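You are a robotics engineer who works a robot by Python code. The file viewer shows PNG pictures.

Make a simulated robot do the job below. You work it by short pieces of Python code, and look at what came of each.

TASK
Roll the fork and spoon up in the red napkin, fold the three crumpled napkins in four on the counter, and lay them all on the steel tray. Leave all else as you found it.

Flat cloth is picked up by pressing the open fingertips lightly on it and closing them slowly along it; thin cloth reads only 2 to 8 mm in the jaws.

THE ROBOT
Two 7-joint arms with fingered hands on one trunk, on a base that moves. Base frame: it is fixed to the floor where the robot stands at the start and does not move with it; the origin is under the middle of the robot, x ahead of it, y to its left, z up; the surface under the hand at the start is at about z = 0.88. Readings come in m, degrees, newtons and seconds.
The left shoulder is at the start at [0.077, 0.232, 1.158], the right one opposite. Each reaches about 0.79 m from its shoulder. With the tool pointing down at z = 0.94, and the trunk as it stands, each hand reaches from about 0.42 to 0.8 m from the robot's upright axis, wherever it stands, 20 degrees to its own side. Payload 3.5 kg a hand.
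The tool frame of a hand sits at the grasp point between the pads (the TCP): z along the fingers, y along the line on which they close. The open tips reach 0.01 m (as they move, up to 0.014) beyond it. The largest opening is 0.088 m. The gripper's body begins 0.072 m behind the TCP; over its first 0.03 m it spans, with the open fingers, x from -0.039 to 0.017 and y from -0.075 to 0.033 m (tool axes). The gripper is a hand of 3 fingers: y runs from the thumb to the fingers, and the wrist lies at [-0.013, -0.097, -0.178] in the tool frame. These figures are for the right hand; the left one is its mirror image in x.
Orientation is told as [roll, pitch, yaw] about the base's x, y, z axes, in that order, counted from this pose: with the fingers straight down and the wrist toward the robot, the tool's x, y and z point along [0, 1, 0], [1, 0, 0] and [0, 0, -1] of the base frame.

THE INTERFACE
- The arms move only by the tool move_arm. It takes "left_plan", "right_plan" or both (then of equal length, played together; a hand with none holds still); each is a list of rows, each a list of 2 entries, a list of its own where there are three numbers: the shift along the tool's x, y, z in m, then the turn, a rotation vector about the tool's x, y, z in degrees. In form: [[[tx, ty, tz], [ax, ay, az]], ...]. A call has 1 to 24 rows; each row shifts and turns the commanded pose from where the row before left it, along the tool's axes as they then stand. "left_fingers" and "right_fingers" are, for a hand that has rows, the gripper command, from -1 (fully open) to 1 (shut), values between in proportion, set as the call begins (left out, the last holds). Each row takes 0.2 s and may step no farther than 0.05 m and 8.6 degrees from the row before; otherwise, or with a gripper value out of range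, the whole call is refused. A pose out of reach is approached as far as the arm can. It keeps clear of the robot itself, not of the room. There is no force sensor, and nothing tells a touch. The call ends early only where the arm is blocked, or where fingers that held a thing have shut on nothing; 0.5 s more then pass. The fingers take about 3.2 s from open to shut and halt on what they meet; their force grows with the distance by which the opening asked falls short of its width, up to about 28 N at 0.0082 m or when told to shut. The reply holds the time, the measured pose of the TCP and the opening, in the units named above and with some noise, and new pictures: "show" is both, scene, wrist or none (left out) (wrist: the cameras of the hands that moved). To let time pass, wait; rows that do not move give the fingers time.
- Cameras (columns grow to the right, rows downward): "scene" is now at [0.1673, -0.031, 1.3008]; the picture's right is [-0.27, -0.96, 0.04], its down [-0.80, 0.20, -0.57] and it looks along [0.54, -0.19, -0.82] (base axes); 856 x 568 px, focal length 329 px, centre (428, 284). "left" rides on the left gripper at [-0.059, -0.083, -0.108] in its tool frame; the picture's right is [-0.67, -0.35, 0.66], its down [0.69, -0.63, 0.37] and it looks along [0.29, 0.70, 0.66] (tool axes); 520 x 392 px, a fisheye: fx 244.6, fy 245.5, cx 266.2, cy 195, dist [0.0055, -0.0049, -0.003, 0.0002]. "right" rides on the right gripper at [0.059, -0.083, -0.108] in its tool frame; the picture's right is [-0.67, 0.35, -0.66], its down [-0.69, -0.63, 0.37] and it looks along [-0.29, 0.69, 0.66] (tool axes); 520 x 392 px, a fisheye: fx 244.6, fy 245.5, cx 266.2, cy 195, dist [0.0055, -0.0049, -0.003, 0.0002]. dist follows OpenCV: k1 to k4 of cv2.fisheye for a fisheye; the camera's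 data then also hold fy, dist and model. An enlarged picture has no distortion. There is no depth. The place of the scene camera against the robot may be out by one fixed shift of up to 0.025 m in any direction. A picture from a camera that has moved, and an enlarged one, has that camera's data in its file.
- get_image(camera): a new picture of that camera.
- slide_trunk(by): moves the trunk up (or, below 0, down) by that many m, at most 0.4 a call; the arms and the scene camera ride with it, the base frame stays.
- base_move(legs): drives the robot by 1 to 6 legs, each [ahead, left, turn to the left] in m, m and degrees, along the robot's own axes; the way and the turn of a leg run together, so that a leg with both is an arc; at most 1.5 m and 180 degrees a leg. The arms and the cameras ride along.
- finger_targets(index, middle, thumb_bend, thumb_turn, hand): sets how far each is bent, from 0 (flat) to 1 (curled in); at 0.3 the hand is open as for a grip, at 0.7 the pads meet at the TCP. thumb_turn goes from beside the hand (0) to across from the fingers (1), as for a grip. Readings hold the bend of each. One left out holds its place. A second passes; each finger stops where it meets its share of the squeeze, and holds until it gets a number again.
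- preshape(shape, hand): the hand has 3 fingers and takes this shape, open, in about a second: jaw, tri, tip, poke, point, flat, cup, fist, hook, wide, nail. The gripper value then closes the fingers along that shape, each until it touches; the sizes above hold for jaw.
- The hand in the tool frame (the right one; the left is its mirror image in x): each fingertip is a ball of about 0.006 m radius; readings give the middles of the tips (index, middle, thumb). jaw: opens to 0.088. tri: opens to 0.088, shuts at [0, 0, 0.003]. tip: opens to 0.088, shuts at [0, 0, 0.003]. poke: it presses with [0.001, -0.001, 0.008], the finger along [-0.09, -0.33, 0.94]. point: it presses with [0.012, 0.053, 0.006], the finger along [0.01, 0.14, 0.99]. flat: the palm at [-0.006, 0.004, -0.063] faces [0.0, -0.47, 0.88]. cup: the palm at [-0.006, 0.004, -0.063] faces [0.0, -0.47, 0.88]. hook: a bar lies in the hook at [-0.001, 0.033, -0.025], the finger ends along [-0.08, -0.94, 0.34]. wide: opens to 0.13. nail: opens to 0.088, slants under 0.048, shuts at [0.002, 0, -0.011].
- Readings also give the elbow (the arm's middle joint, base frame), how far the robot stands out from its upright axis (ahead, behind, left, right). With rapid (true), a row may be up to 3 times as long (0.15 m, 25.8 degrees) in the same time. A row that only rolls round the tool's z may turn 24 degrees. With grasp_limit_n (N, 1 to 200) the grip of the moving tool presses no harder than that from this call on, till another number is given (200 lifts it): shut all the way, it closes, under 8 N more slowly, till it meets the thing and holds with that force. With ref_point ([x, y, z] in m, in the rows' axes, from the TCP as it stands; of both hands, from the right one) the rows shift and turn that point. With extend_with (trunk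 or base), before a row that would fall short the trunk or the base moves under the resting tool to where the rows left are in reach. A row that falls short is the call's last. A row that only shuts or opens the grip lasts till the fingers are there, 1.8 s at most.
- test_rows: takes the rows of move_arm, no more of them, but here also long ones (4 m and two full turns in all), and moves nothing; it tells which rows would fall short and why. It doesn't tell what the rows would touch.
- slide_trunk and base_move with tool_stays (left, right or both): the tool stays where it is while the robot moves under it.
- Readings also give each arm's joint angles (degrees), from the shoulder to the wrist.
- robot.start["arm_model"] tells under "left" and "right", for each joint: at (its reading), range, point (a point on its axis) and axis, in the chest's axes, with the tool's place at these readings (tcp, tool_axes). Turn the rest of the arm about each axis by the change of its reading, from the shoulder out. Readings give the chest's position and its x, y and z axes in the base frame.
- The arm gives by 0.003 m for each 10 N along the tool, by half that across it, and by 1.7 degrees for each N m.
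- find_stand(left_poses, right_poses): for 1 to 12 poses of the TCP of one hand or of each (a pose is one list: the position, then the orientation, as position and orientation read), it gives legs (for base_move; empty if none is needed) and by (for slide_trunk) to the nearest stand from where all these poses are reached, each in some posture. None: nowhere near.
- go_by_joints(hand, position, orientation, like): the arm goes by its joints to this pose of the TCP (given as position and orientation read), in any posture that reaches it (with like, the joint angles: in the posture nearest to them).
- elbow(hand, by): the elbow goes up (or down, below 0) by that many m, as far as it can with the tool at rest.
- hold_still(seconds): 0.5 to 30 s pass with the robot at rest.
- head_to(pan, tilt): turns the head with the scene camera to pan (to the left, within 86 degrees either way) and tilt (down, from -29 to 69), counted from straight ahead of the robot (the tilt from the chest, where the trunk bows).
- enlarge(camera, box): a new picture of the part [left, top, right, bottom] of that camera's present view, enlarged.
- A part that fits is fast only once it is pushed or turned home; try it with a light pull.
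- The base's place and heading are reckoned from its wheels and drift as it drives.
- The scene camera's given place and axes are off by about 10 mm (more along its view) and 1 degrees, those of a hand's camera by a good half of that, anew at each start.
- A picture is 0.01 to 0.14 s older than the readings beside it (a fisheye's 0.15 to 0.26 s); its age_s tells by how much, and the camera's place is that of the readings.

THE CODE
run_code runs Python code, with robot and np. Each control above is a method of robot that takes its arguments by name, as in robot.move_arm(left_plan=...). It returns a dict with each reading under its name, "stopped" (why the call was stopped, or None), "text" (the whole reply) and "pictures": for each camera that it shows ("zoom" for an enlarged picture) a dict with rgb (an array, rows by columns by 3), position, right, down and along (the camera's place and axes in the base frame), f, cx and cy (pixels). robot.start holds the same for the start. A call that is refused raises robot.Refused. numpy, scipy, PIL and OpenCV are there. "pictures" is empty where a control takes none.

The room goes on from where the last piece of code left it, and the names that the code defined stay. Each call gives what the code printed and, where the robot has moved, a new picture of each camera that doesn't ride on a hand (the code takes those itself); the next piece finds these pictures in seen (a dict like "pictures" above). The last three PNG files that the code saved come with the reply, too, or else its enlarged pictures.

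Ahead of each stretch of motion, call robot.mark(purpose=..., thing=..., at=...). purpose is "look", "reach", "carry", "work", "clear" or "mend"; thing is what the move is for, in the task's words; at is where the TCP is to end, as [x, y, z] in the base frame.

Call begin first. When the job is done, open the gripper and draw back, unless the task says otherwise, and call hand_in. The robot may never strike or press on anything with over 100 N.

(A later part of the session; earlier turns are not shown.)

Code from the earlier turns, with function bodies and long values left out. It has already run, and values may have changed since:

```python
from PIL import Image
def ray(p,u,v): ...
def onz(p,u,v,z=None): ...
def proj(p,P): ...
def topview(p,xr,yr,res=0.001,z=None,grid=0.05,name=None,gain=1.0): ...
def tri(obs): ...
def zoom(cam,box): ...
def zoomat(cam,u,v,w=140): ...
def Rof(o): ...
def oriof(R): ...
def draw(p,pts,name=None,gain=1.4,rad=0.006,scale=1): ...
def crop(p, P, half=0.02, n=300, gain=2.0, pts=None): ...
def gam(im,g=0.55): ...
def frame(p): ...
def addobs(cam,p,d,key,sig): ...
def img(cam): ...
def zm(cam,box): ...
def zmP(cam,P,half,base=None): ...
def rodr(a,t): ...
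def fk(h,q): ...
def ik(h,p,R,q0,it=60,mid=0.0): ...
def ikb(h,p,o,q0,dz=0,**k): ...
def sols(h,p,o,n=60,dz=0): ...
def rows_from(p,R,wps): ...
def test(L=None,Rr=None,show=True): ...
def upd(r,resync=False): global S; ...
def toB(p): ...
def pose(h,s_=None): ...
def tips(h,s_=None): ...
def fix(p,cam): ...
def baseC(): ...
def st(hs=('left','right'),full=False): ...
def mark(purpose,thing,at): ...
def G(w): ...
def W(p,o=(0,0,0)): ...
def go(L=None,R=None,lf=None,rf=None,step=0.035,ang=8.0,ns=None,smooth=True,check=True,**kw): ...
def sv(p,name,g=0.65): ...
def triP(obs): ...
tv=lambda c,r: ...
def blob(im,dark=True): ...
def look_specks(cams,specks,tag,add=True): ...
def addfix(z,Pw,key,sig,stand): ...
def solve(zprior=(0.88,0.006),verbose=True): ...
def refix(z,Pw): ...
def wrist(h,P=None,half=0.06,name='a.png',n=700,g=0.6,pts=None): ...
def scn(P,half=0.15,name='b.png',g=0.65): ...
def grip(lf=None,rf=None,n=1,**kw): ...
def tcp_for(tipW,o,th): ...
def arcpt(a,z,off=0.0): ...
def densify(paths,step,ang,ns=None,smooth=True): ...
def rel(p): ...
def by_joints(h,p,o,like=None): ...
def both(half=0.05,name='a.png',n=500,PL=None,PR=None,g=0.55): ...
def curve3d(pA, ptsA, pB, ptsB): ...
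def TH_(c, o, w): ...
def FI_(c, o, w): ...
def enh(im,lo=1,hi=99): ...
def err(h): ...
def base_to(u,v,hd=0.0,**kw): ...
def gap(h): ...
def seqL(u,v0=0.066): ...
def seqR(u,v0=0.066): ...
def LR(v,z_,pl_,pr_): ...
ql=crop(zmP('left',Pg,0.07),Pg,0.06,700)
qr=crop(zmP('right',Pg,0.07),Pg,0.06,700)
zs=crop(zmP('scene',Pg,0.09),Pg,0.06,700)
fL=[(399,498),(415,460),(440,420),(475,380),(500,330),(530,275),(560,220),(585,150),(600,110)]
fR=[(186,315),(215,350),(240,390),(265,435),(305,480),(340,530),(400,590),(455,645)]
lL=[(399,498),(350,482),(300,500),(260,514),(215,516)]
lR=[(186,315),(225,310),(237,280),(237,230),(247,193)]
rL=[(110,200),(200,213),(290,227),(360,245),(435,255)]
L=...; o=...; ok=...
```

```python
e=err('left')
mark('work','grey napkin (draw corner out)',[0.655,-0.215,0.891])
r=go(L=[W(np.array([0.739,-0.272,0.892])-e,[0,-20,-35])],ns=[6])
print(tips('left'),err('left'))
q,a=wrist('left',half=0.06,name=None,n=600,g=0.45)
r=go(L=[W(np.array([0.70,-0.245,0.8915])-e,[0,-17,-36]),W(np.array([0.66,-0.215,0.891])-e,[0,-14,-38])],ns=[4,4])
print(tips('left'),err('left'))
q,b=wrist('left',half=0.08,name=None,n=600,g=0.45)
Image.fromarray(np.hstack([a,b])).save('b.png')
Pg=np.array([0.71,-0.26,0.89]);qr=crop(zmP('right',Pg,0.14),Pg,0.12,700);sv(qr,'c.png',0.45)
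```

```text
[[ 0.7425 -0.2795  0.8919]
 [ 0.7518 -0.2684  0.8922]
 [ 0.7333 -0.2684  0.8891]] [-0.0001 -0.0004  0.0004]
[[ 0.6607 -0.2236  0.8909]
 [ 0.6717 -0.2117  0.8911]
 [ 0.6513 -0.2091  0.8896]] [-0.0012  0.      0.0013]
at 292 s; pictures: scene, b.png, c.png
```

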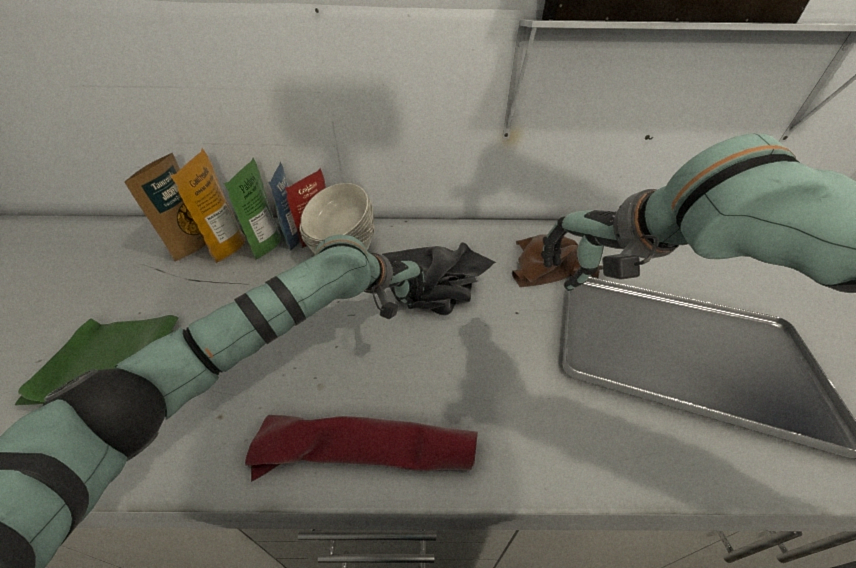

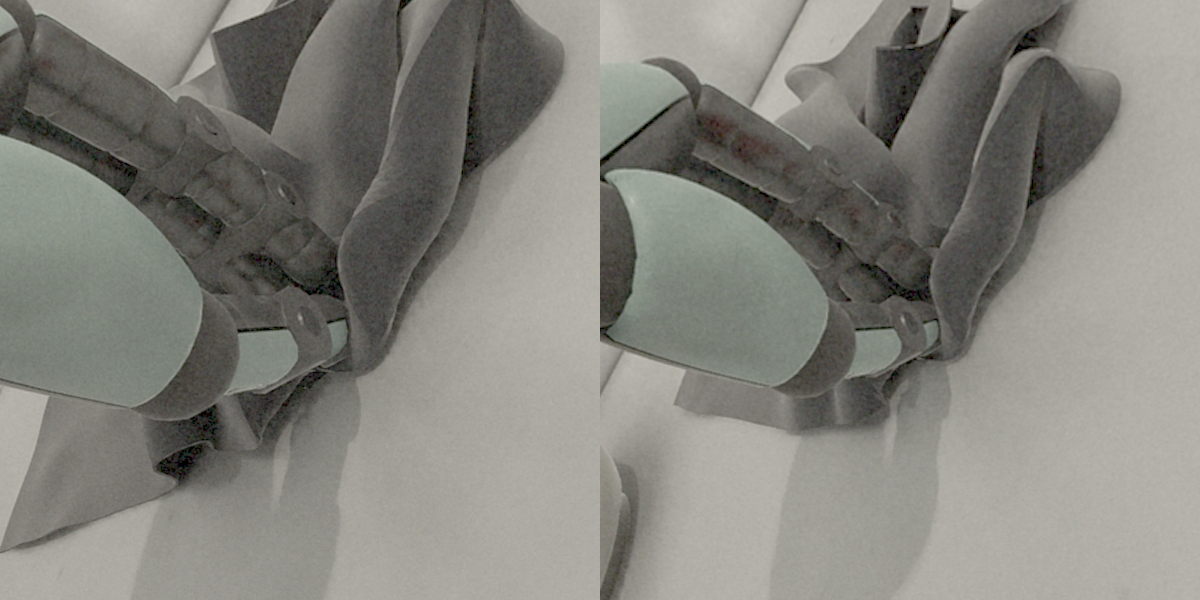

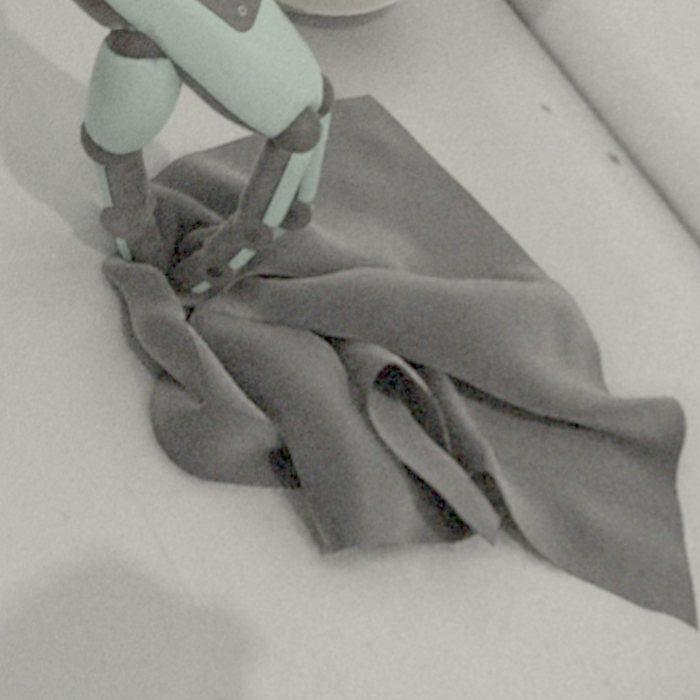

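```python
mark('reach','grey napkin (corner)',[0.63,-0.17,0.96])
r=go(L=[W([0.652,-0.208,0.925],[0,-14,-38]),W([0.63,-0.17,0.97],[0,-10,-35])],ns=[2,3])
Pg=np.array([0.73,-0.26,0.89])
zg=scn(Pg,0.16,'a.png',0.45)
ql=crop(zmP('left',Pg,0.17),Pg,0.15,800);qr=crop(zmP('right',Pg,0.17),Pg,0.15,800)
Image.fromarray(gam(ql['rgb'],0.45)).save('b.png');Image.fromarray(gam(qr['rgb'],0.45)).save('c.png')
```

```text
at 294 s; pictures: scene, a.png, b.png, c.png
```

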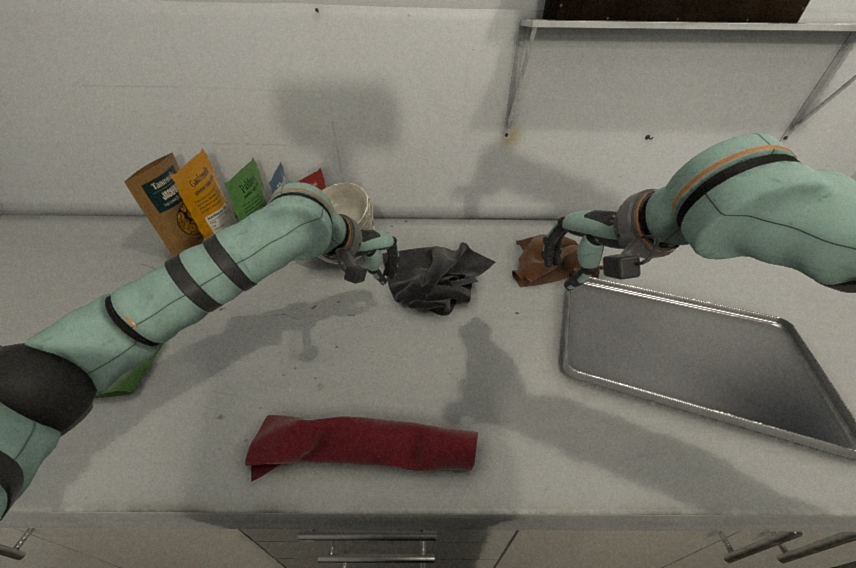

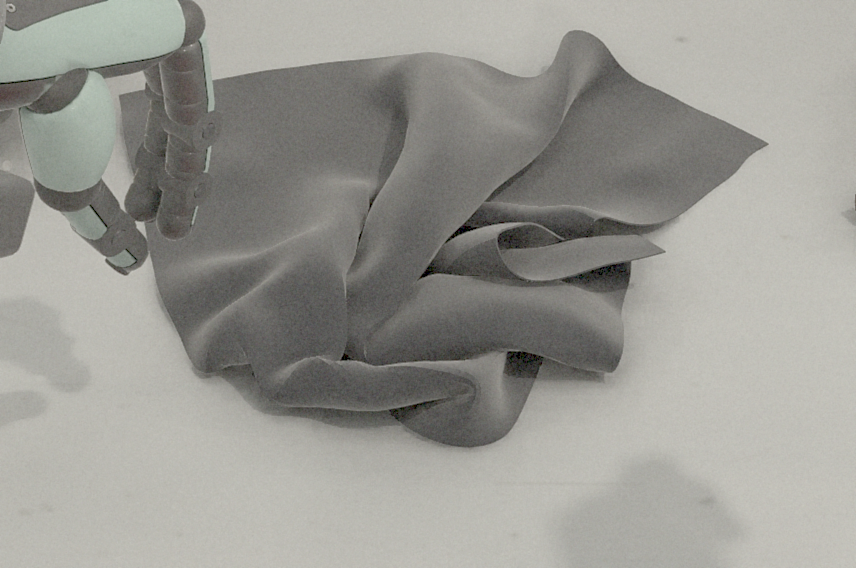

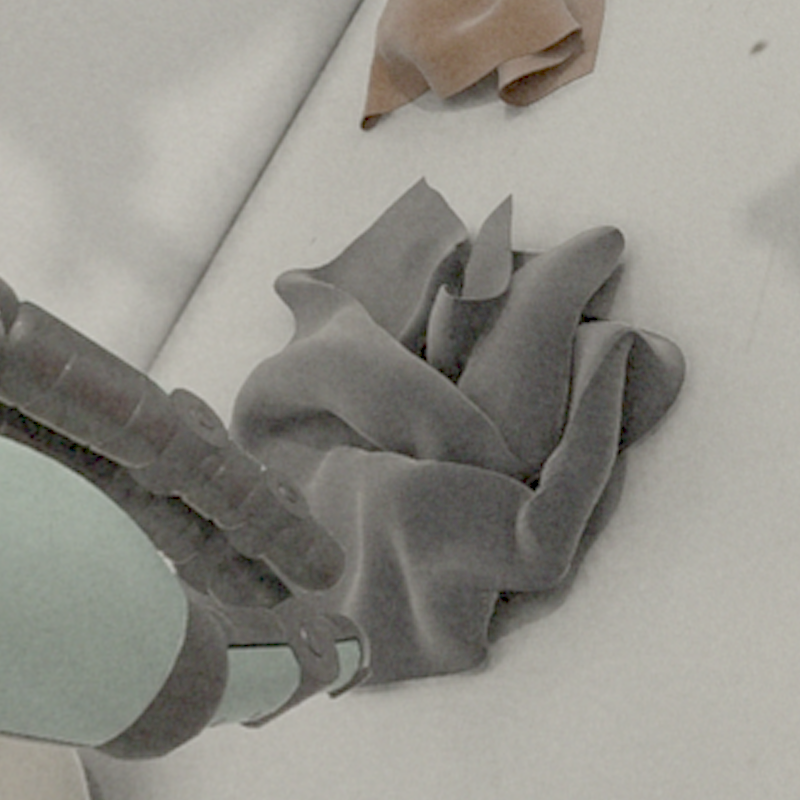

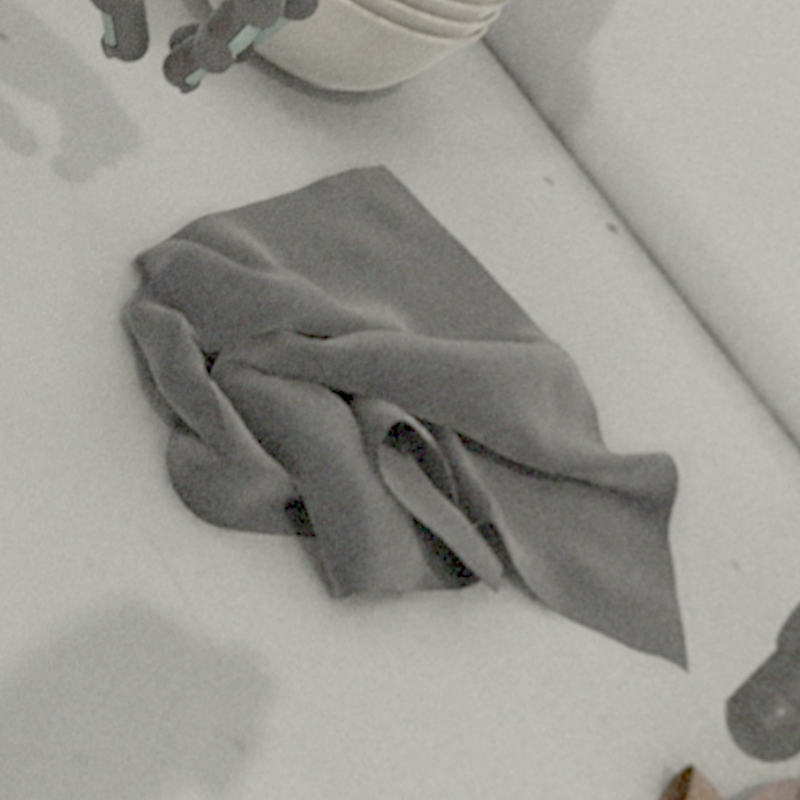

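```python
Ct,res=tri([(zg,665,252),(ql,511,193),(qr,497,588)]);print(Ct,res)
print(tri([(zg,768,144),(ql,423,177),(qr,688,670)]));print(tri([(zg,120,95),(qr,385,166)]))
Pg=Ct+[0,0.025,0]
ql=crop(zmP('left',Pg,0.06),Pg,0.05,700);qr=crop(zmP('right',Pg,0.06),Pg,0.05,700);zs=crop(zmP('scene',Pg,0.075),Pg,0.05,700)
Image.fromarray(gam(ql['rgb'],0.42)).save('a.png');Image.fromarray(gam(qr['rgb'],0.42)).save('b.png');Image.fromarray(gam(zs['rgb'],0.42)).save('c.png')
```

```text
[ 0.7032 -0.3427  0.9041] [0.0019 0.0011 0.0008]
(array([ 0.8004, -0.3969,  0.8817]), array([0.0021, 0.0012, 0.0009]))
(array([ 0.827 , -0.132 ,  0.8829]), array([0.0015, 0.0015]))
at 294 s; pictures: a.png, b.png, c.png
```

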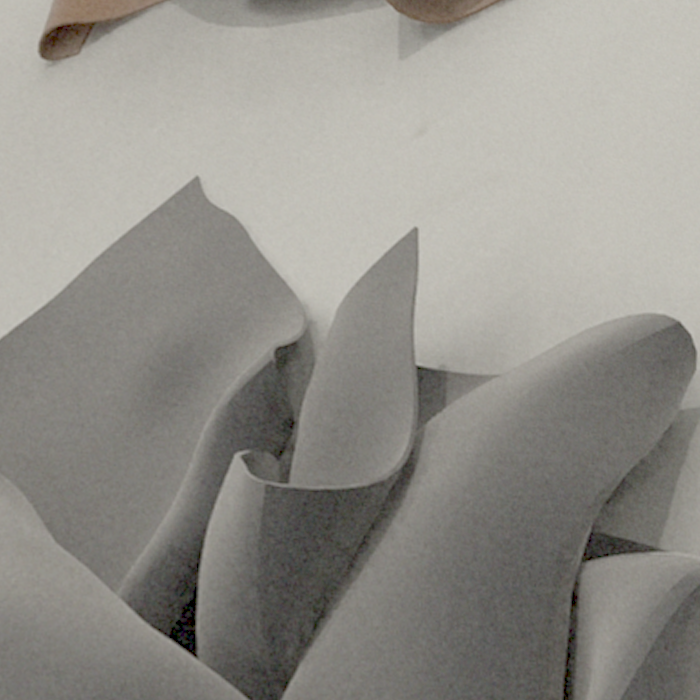

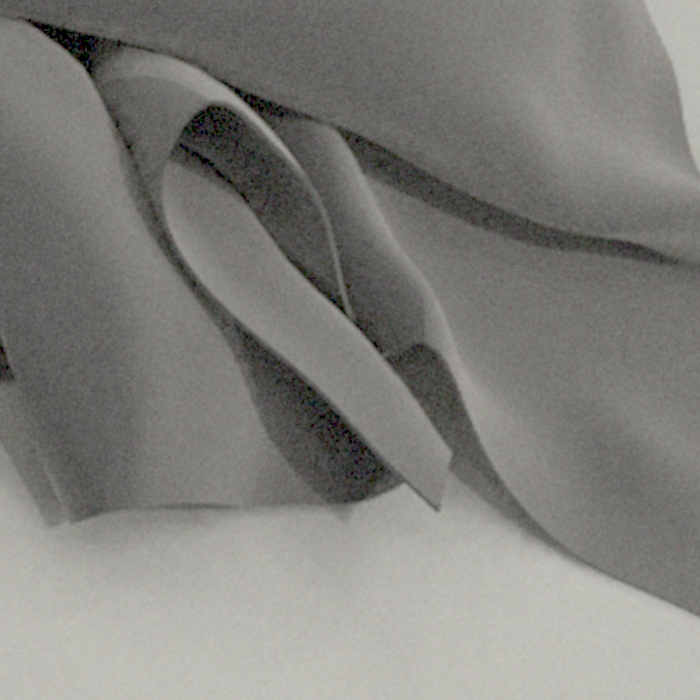

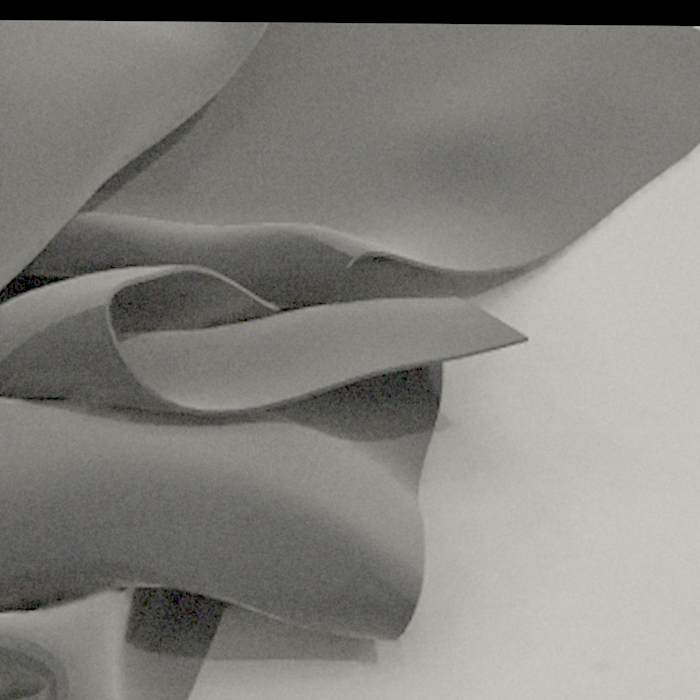

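```python
print('tip',tri([(zs,528,339),(ql,416,227),(qr,439,512)]))
print('kink',tri([(zs,461,297),(ql,342,302),(qr,452,453)]))
e1S=[(528,339),(450,358),(380,374),(310,394),(250,407),(200,410),(150,390),(118,345)]
e1R=[(439,512),(400,477),(340,420),(280,357),(230,312),(185,265),(163,205),(172,155)]
print(curve3d(zs,e1S,qr,e1R))
fS=[(461,297),(400,298),(340,302),(280,310),(200,326)]
fR=[(452,453),(420,410),(385,360),(340,310),(290,260),(240,195),(180,145)]
print(curve3d(zs,fS,qr,fR))
print('front fold end',tri([(zs,402,637),(qr,73,521)]))
gS=[(402,637),(420,590),(424,540),(419,495),(430,445),(440,405),(441,365)]
gR=[(73,521),(120,510),(180,505),(250,507),(330,503),(370,497),(402,484)]
print(curve3d(zs,gS,qr,gR))
gL=[(697,360),(690,335),(660,314),(620,320)]
print(tri([(zs,424,540),(ql,660,314)]),tri([(zs,441,385),(ql,470,373)]))
```

```text
tip (array([ 0.7045, -0.3439,  0.9027]), array([0.0023, 0.001 , 0.0013]))
kink (array([ 0.7194, -0.3357,  0.898 ]), array([0.0025, 0.0013, 0.0011]))
[[ 0.7051 -0.3439  0.9029  0.0036]
 [ 0.7374 -0.3382  0.874   0.0012]
 [ 0.7589 -0.3309  0.8537  0.    ]
 [ 0.7513 -0.319   0.8557  0.    ]
 [ 0.7495 -0.3095  0.8543  0.    ]
 [ 0.7693 -0.3038  0.8368  0.    ]
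 [ 0.8654 -0.3038  0.7607  0.    ]
 [ 0.939  -0.3034  0.7071  0.0064]]
[[ 0.7192 -0.3358  0.8991  0.0036]
 [ 0.7452 -0.3308  0.8779  0.0036]
 [ 0.7731 -0.3255  0.8548  0.0032]
 [ 0.8037 -0.3196  0.8289  0.002 ]
 [ 0.8152 -0.3073  0.8172  0.    ]]
front fold end (array([ 0.6547, -0.3228,  0.891 ]), array([0.0018, 0.0018]))
[[ 0.6607 -0.3232  0.8878  0.    ]
 [ 0.6664 -0.3258  0.8914  0.    ]
 [ 0.6811 -0.328   0.8876  0.    ]
 [ 0.6986 -0.3294  0.8808  0.    ]
 [ 0.7104 -0.3321  0.8804  0.    ]
 [ 0.7165 -0.3339  0.883   0.    ]
 [ 0.7207 -0.3342  0.8856  0.0024]]
(array([ 0.6601, -0.324 ,  0.9001]), array([0.0048, 0.0048])) (array([ 0.7057, -0.3318,  0.8873]), array([0.0066, 0.0066]))
at 294 s; pictures: none, as the robot has not moved
```

```python
e1L=[(416,227),(417,300),(415,370),(415,430),(400,465),(365,485),(310,489),(265,481),(243,455)]
print(curve3d(ql,e1L,qr,e1R+[(190,120),(215,105)]))
print(curve3d(ql,e1L,zs,e1S+[(110,300),(150,275)]))
fL=[(342,302),(322,350),(305,400),(290,480)]
print(curve3d(ql,fL,qr,fR))
for zz in (0.895,0.905,0.915): print(zz,[onz(ql,*a,zz)[:2].round(3) for a in [(660,314),(560,345),(480,385),(430,420)]],[onz(qr,*a,zz)[:2].round(3) for a in [(130,440),(130,300),(90,150)]])
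```

```text
[[ 0.6538 -0.2957  0.9432  0.    ]
 [ 0.6976 -0.3288  0.9012  0.    ]
 [ 0.6901 -0.3132  0.9028  0.    ]
 [ 0.6847 -0.3016  0.9035  0.    ]
 [ 0.6897 -0.2997  0.8989  0.    ]
 [ 0.7092 -0.3077  0.8861  0.    ]
 [ 0.7538 -0.3318  0.858   0.    ]
 [ 0.6897 -0.2822  0.9186  0.0004]
 [ 0.6889 -0.283   0.9217  0.0042]]
[[ 0.6878 -0.3284  0.9152  0.    ]
 [ 0.6798 -0.3125  0.9165  0.    ]
 [ 0.6708 -0.2965  0.92    0.    ]
 [ 0.6785 -0.2958  0.9113  0.0032]
 [ 0.6868 -0.2966  0.904   0.0036]
 [ 0.6952 -0.2971  0.8989  0.0006]
 [ 0.752  -0.3305  0.8596  0.    ]
 [ 0.6908 -0.2829  0.9179  0.    ]
 [ 0.6895 -0.2824  0.9239  0.    ]]
[[ 0.7166 -0.334   0.8986  0.    ]
 [ 0.7232 -0.3301  0.893   0.    ]
 [ 0.7177 -0.3168  0.8962  0.    ]
 [ 0.7139 -0.302   0.8955  0.    ]]
0.895 [array([ 0.658, -0.325]), array([ 0.674, -0.322]), array([ 0.685, -0.316]), array([ 0.692, -0.311])] [array([ 0.665, -0.317]), array([ 0.679, -0.297]), array([ 0.689, -0.274])]
0.905 [array([ 0.65 , -0.315]), array([ 0.664, -0.312]), array([ 0.675, -0.307]), array([ 0.681, -0.302])] [array([ 0.655, -0.32 ]), array([ 0.669, -0.301]), array([ 0.678, -0.278])]
0.915 [array([ 0.641, -0.305]), array([ 0.654, -0.302]), array([ 0.664, -0.297]), array([ 0.67 , -0.292])] [array([ 0.645, -0.323]), array([ 0.658, -0.305]), array([ 0.667, -0.283])]
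at 294 s; pictures: none, as the robot has not moved
```

```python
mark('reach','grey napkin (corner)',[0.705,-0.32,0.898])
oG=[0,-12,10];wG=0.038
def jaw(fc,o,w): return FI_(np.array(fc,float),o,w)
pre=jaw([0.729,-0.317,0.935],oG,wG)
R=[W([0.64,-0.36,0.99],[0,-11,14]),pre];L=[W([0.57,-0.13,1.01],[-25,-5,-20]),W([0.50,-0.08,1.04],[-55,0,-10])]
print(test(L,R+[jaw([0.729,-0.317,0.90],oG,wG)]) if False else '')
r=go(L=L,R=R,rf=G(wG),lf=G(0.035),ns=[4,5])
st(['right'],True);print(tips('right'))
Pg=np.array([0.705,-0.32,0.9])
qr=crop(zmP('right',Pg,0.06),Pg,0.05,700);ql=crop(zmP('left',Pg,0.07),Pg,0.05,700)
Image.fromarray(np.hstack([gam(ql['rgb'],0.42),gam(qr['rgb'],0.42)])).save('a.png')
```

```text
right [ 0.7038 -0.3224  0.9325] [  0.2 -11.9  10. ] w 0.036 err [-0.4 -1.  -0.2] bend [0.52, 0.52, 0.55, 1.0] q [79.1, 34.5, -59.6, 70.7, 58.2, -66.2, 67.7] el [ 0.37 -0.56  1.08]
t 296.9 base (array([ 0.0043, -0.2481]), 0.0) chestz 1.1391
[[ 0.7281 -0.3133  0.9338]
 [ 0.731  -0.3283  0.9333]
 [ 0.6793 -0.3267  0.9238]]
at 297 s; pictures: scene, a.png
```

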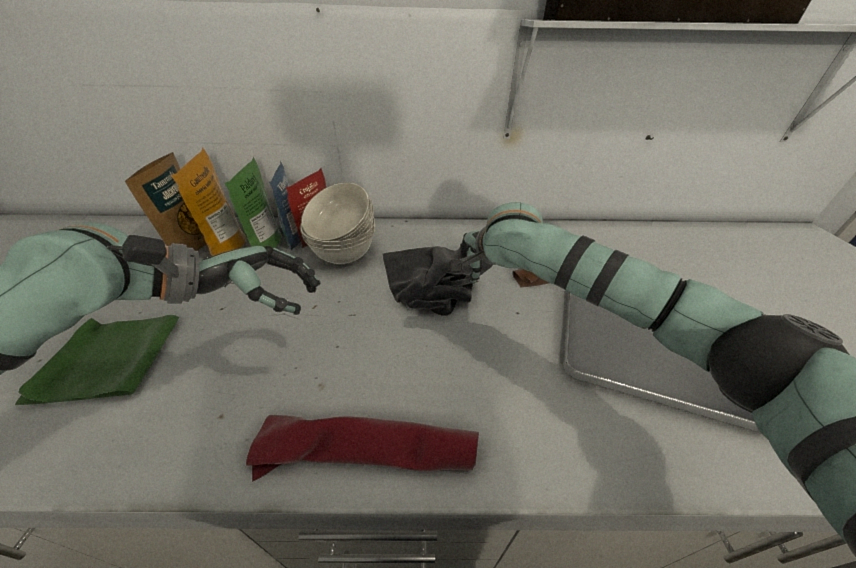

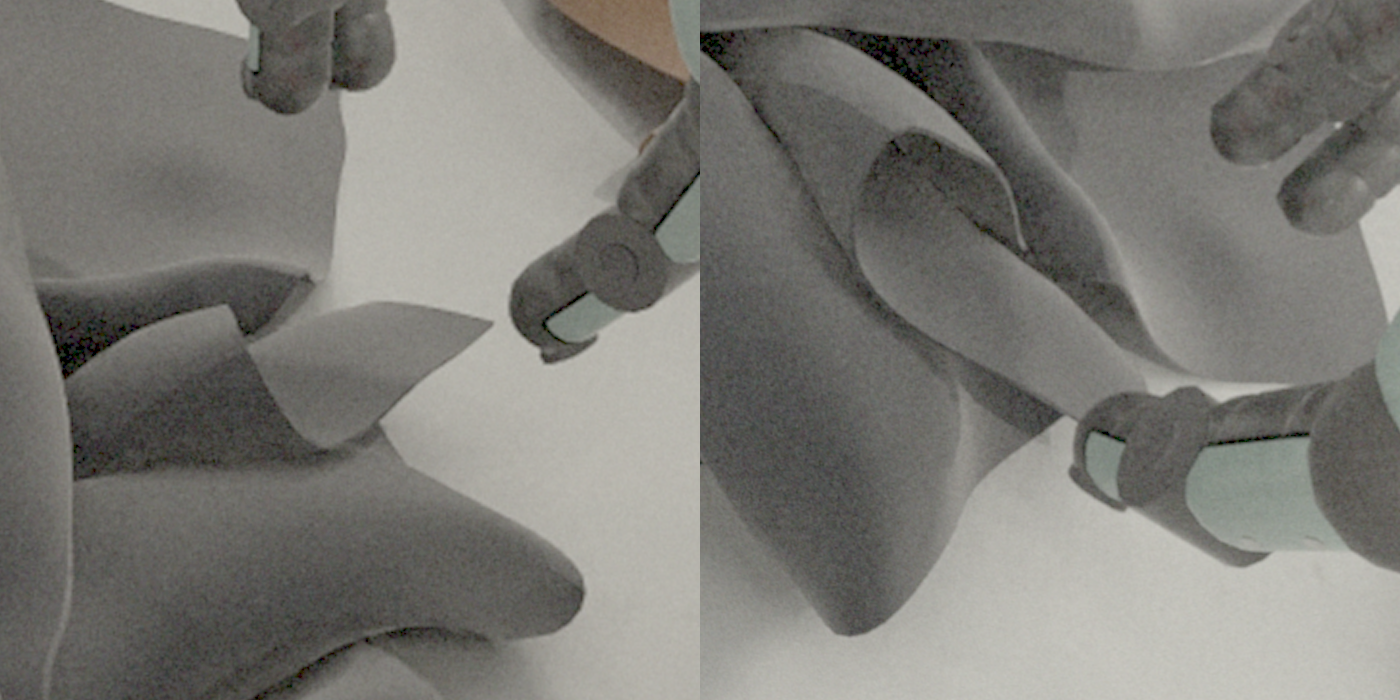

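```python
e=err('right')
r=go(R=[jaw(np.array([0.729,-0.316,0.9015])-e,oG,0.035)],rf=G(0.035),ns=[4])
print(tips('right'))
qr=crop(zmP('right',Pg,0.06),Pg,0.05,600);ql=crop(zmP('left',Pg,0.07),Pg,0.05,600)
a=np.hstack([gam(ql['rgb'],0.42),gam(qr['rgb'],0.42)])
r=go(R=[jaw(np.array([0.727,-0.316,0.895])-e,oG,0.0)],rf=1,ns=[7],smooth=False,grasp_limit_n=15)
r=grip(rf=1)
print(tips('right'),gap('right'))
qr=crop(zmP('right',Pg,0.06),Pg,0.05,600);ql=crop(zmP('left',Pg,0.07),Pg,0.05,600)
Image.fromarray(np.vstack([a,np.hstack([gam(ql['rgb'],0.42),gam(qr['rgb'],0.42)])])).save('b.png')
```

```text
[[ 0.7291 -0.3121  0.9016]
 [ 0.7308 -0.3263  0.901 ]
 [ 0.6822 -0.3247  0.8927]]
[[ 0.7218 -0.3129  0.8958]
 [ 0.7212 -0.3251  0.8943]
 [ 0.7154 -0.3184  0.8933]] [8.8 8.9]
at 301 s; pictures: scene, b.png
```

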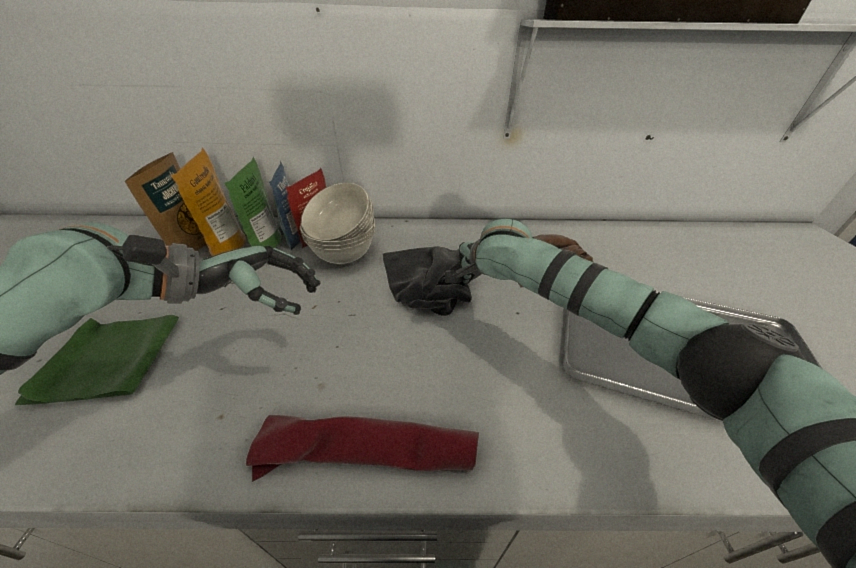

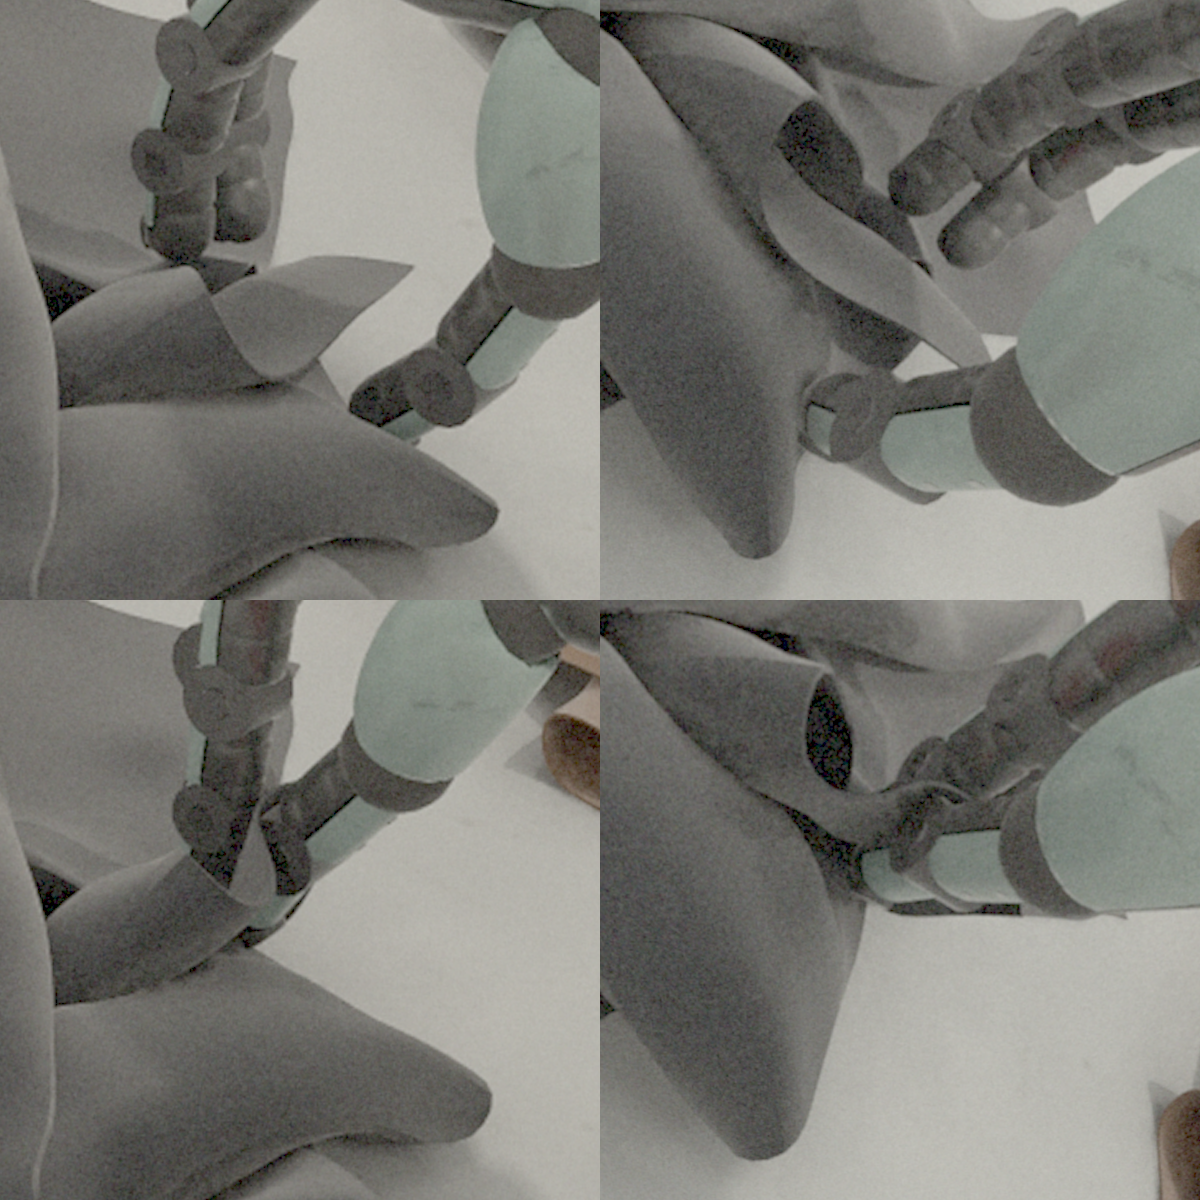

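```python
mark('work','grey napkin (lift to hang open)',[0.55,-0.32,1.28])
r=go(R=[W([0.705,-0.325,0.94],[0,-12,10]),W([0.68,-0.325,1.03],[-5,-13,15])],ns=[3,4])
print(gap('right'))
qr,a=wrist('right',half=0.07,name=None,n=600,g=0.42)
P=pose('right')[0]-[0,0,0.03];ql=crop(zmP('left',P,0.12),P,0.1,600)
Image.fromarray(np.hstack([gam(ql['rgb'],0.42),a])).save('c.png')
```

```text
[8.8 8.6]
at 304 s; pictures: scene, c.png
```

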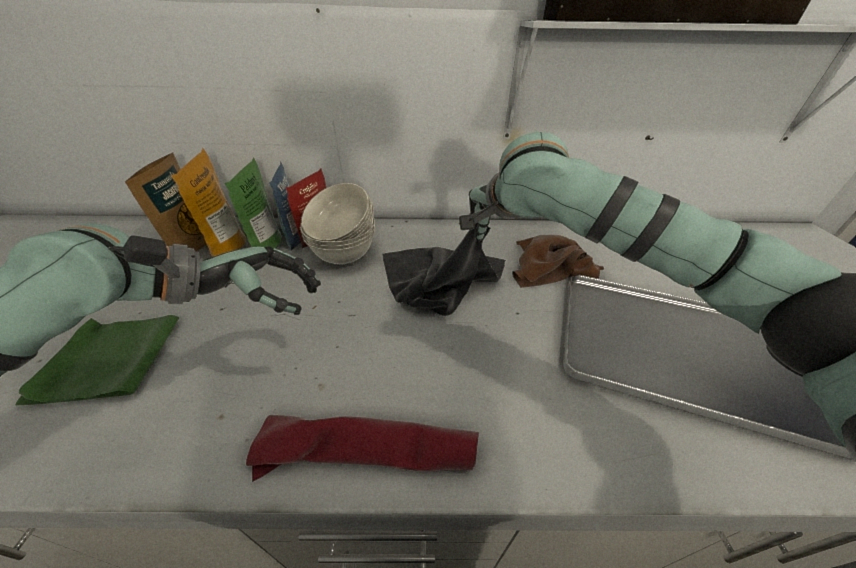

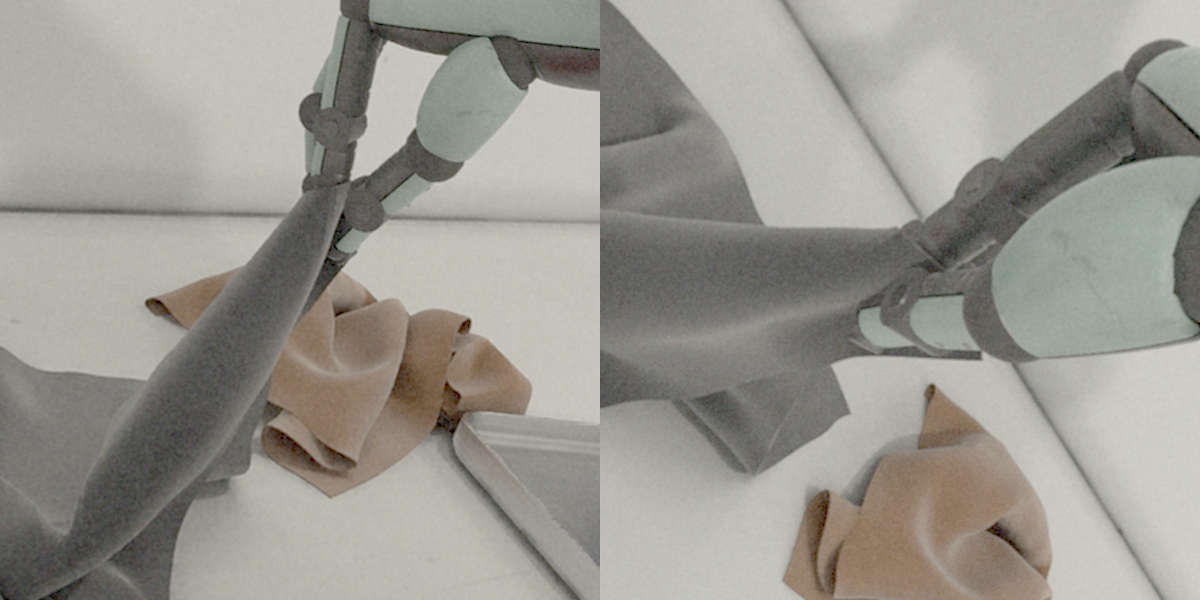

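```python
R=[W([0.64,-0.315,1.17],[-8,-14,25]),W([0.56,-0.31,1.29],[-15,-15,40])]
r=go(R=R,ns=[5,5])
r=upd(robot.hold_still(seconds=1.0))
st(['right'],True);print(gap('right'))
Pc=np.array([0.55,-0.29,1.07])
zs=crop(zmP('scene',Pc,0.3),Pc,0.2,700)
ql=crop(zmP('left',Pc,0.2),Pc,0.2,700)
qr=crop(zmP('right',Pc,0.15),Pc,0.12,700)
Image.fromarray(np.hstack([gam(zs['rgb'],0.45),gam(ql['rgb'],0.45)])).save('a.png');Image.fromarray(gam(qr['rgb'],0.45)).save('b.png')
```

```text
right [ 0.5596 -0.3131  1.2911] [-14.8 -15.   40.1] w 0.0 err [-0.4 -3.1  1.1] bend [0.71, 0.72, 0.7, 1.0] q [110.7, 51.7, -46.7, 89.3, 105.6, -99.5, 51.6] el [ 0.34 -0.59  1.27]
t 307.4 base (array([ 0.0043, -0.2481]), 0.0) chestz 1.1394
[7.9 8.1]
at 308 s; pictures: scene, a.png, b.png
```

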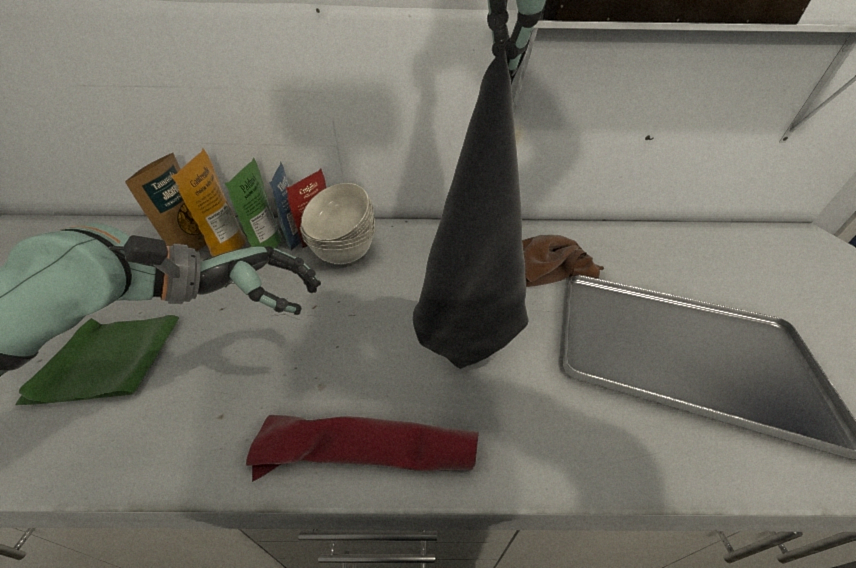

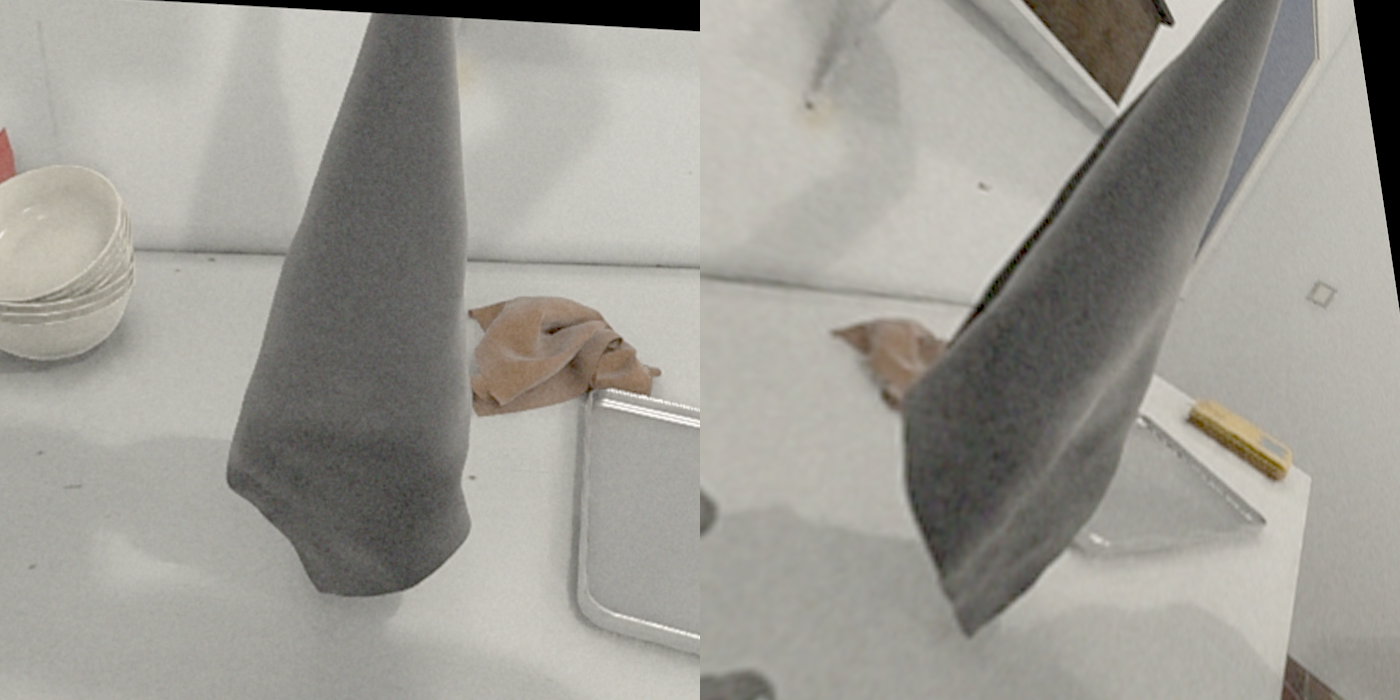

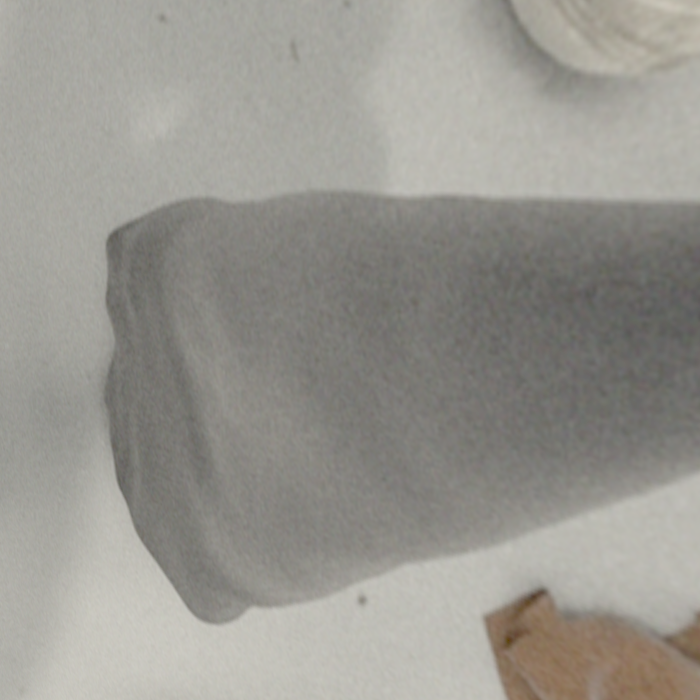

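```python
am=robot.start['arm_model']['right'];print([ (j['range']) for j in am['joints']] if 'joints' in am else am.keys())
for y in (100,120,140,160,180):
    for ro,pt in ((-15,-15),(0,-30),(-30,0)):
        ys=np.linspace(40,y,5)[1:]
        print(y,ro,pt,test(None,[W([0.52,-0.31,1.29],[ro,pt,yy]) for yy in ys],show=False))
```

```text
dict_keys(['at', 'range', 'point', 'axis', 'slides', 'tcp', 'tool_axes'])
100 -15 -15 True
100 0 -30 True
100 -30 0 True
120 -15 -15 True
120 0 -30 False
120 -30 0 True
140 -15 -15 False
140 0 -30 False
140 -30 0 False
160 -15 -15 False
160 0 -30 False
160 -30 0 False
180 -15 -15 False
180 0 -30 False
180 -30 0 False
at 311 s; pictures: scene
```

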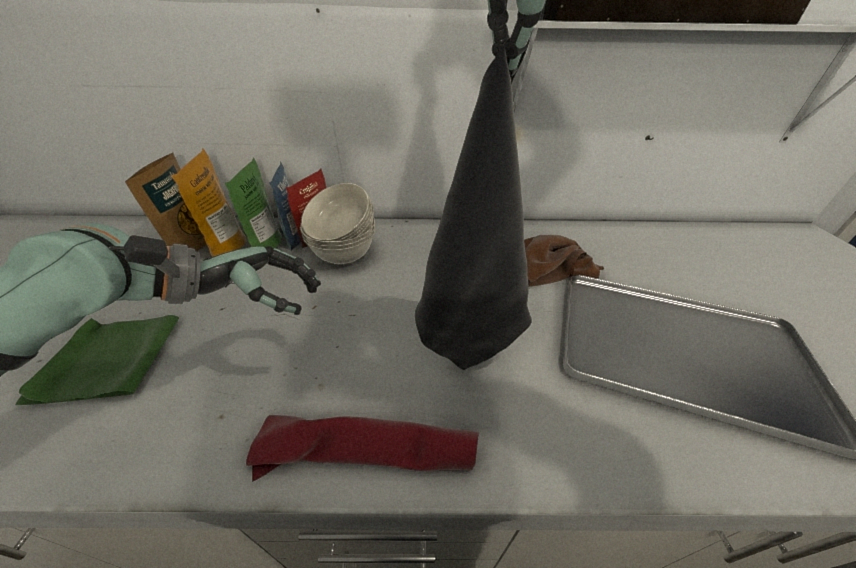

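```python
mark('work','grey napkin (offer next corner)',[0.51,-0.33,1.29])
r=go(R=[W([0.51,-0.33,1.29],[-22,-8,120])],L=[W([0.55,-0.13,1.05],[-85,0,-25])],ns=[12])
r=upd(robot.hold_still(seconds=1.0))
st(['left','right'],True);print(gap('right'))
Pc=np.array([0.52,-0.3,1.05])
zs=crop(zmP('scene',Pc,0.25),Pc,0.16,700)
ql=crop(zmP('left',Pc,0.18),Pc,0.16,700)
qr=crop(zmP('right',Pc,0.15),Pc,0.12,700)
Image.fromarray(np.hstack([gam(zs['rgb'],0.42),gam(ql['rgb'],0.42)])).save('c.png');Image.fromarray(gam(qr['rgb'],0.45)).save('b.png')
```

```text
left [ 0.5489 -0.1311  1.05  ] [-84.7  -0.1 -25. ] w 0.0336 err [-1.1 -1.1  0. ] bend [0.54, 0.54, 0.55, 1.0] q [46.7, 42.4, -16.9, 83.8, 142.6, -69.6, 40.8] el [0.27 0.16 0.98]
right [ 0.5092 -0.3335  1.2901] [-22.1  -8.2 120.2] w 0.0 err [-0.8 -3.5  0.1] bend [0.71, 0.71, 0.7, 1.0] q [103.7, 45.3, -29.4, 65.4, 162.7, -124.8, -19.0] el [ 0.35 -0.58  1.24]
t 315.9 base (array([ 0.0043, -0.2481]), 0.0) chestz 1.1394
[7.9 8.1]
at 317 s; pictures: scene, c.png, b.png
```

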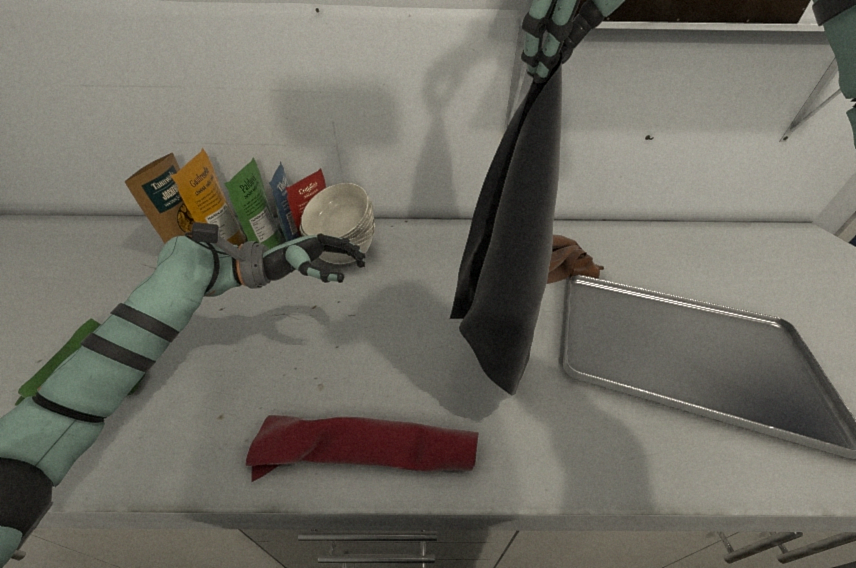

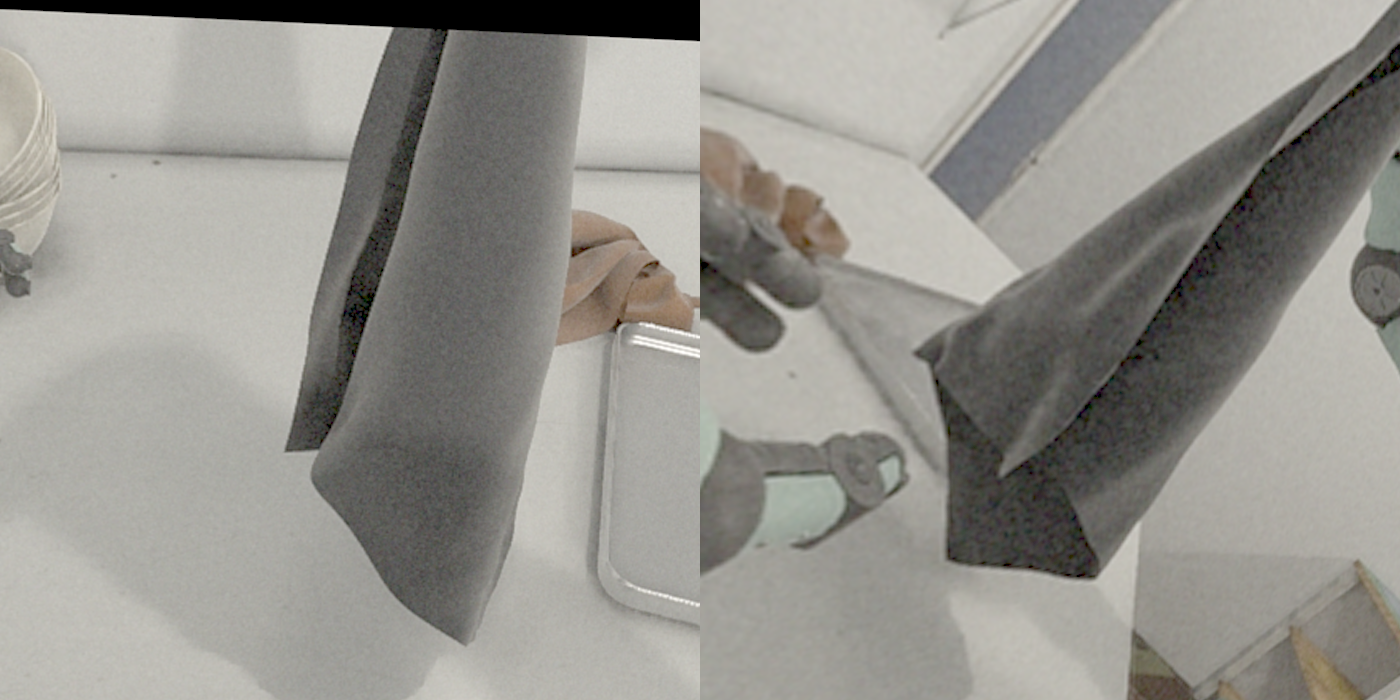

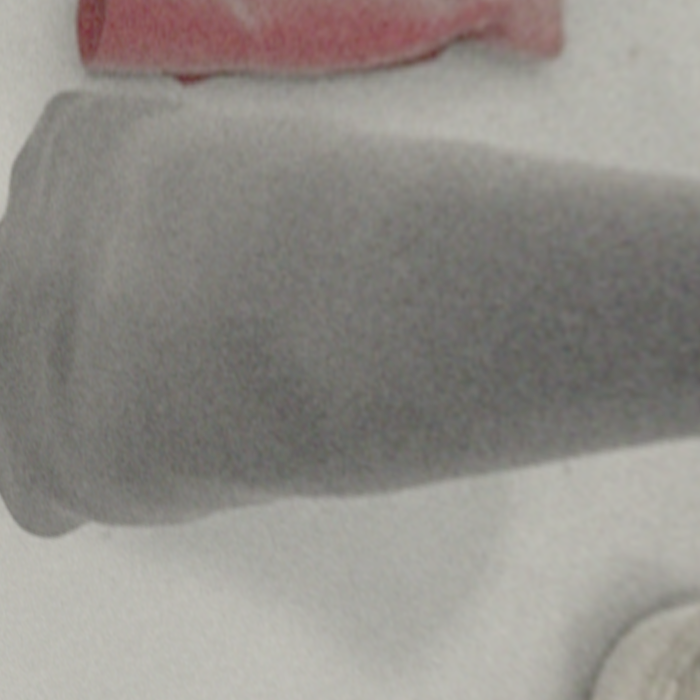

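```python
Ct,res=tri([(zs,286,450),(ql,303,475)]);print(Ct,res)
Pc=Ct+[0.01,0,0.015]
zs=crop(zmP('scene',Pc,0.11),Pc,0.07,700);ql=crop(zmP('left',Pc,0.08),Pc,0.07,700)
Image.fromarray(np.hstack([gam(zs['rgb'],0.38),gam(ql['rgb'],0.38)])).save('a.png');print(zs['position'],ql['position'])
```

```text
[ 0.4974 -0.2715  1.0049] [0.0023 0.0023]
[ 0.1889 -0.2434  1.3261] [ 0.5166 -0.0096  1.119 ]
at 317 s; pictures: a.png
```

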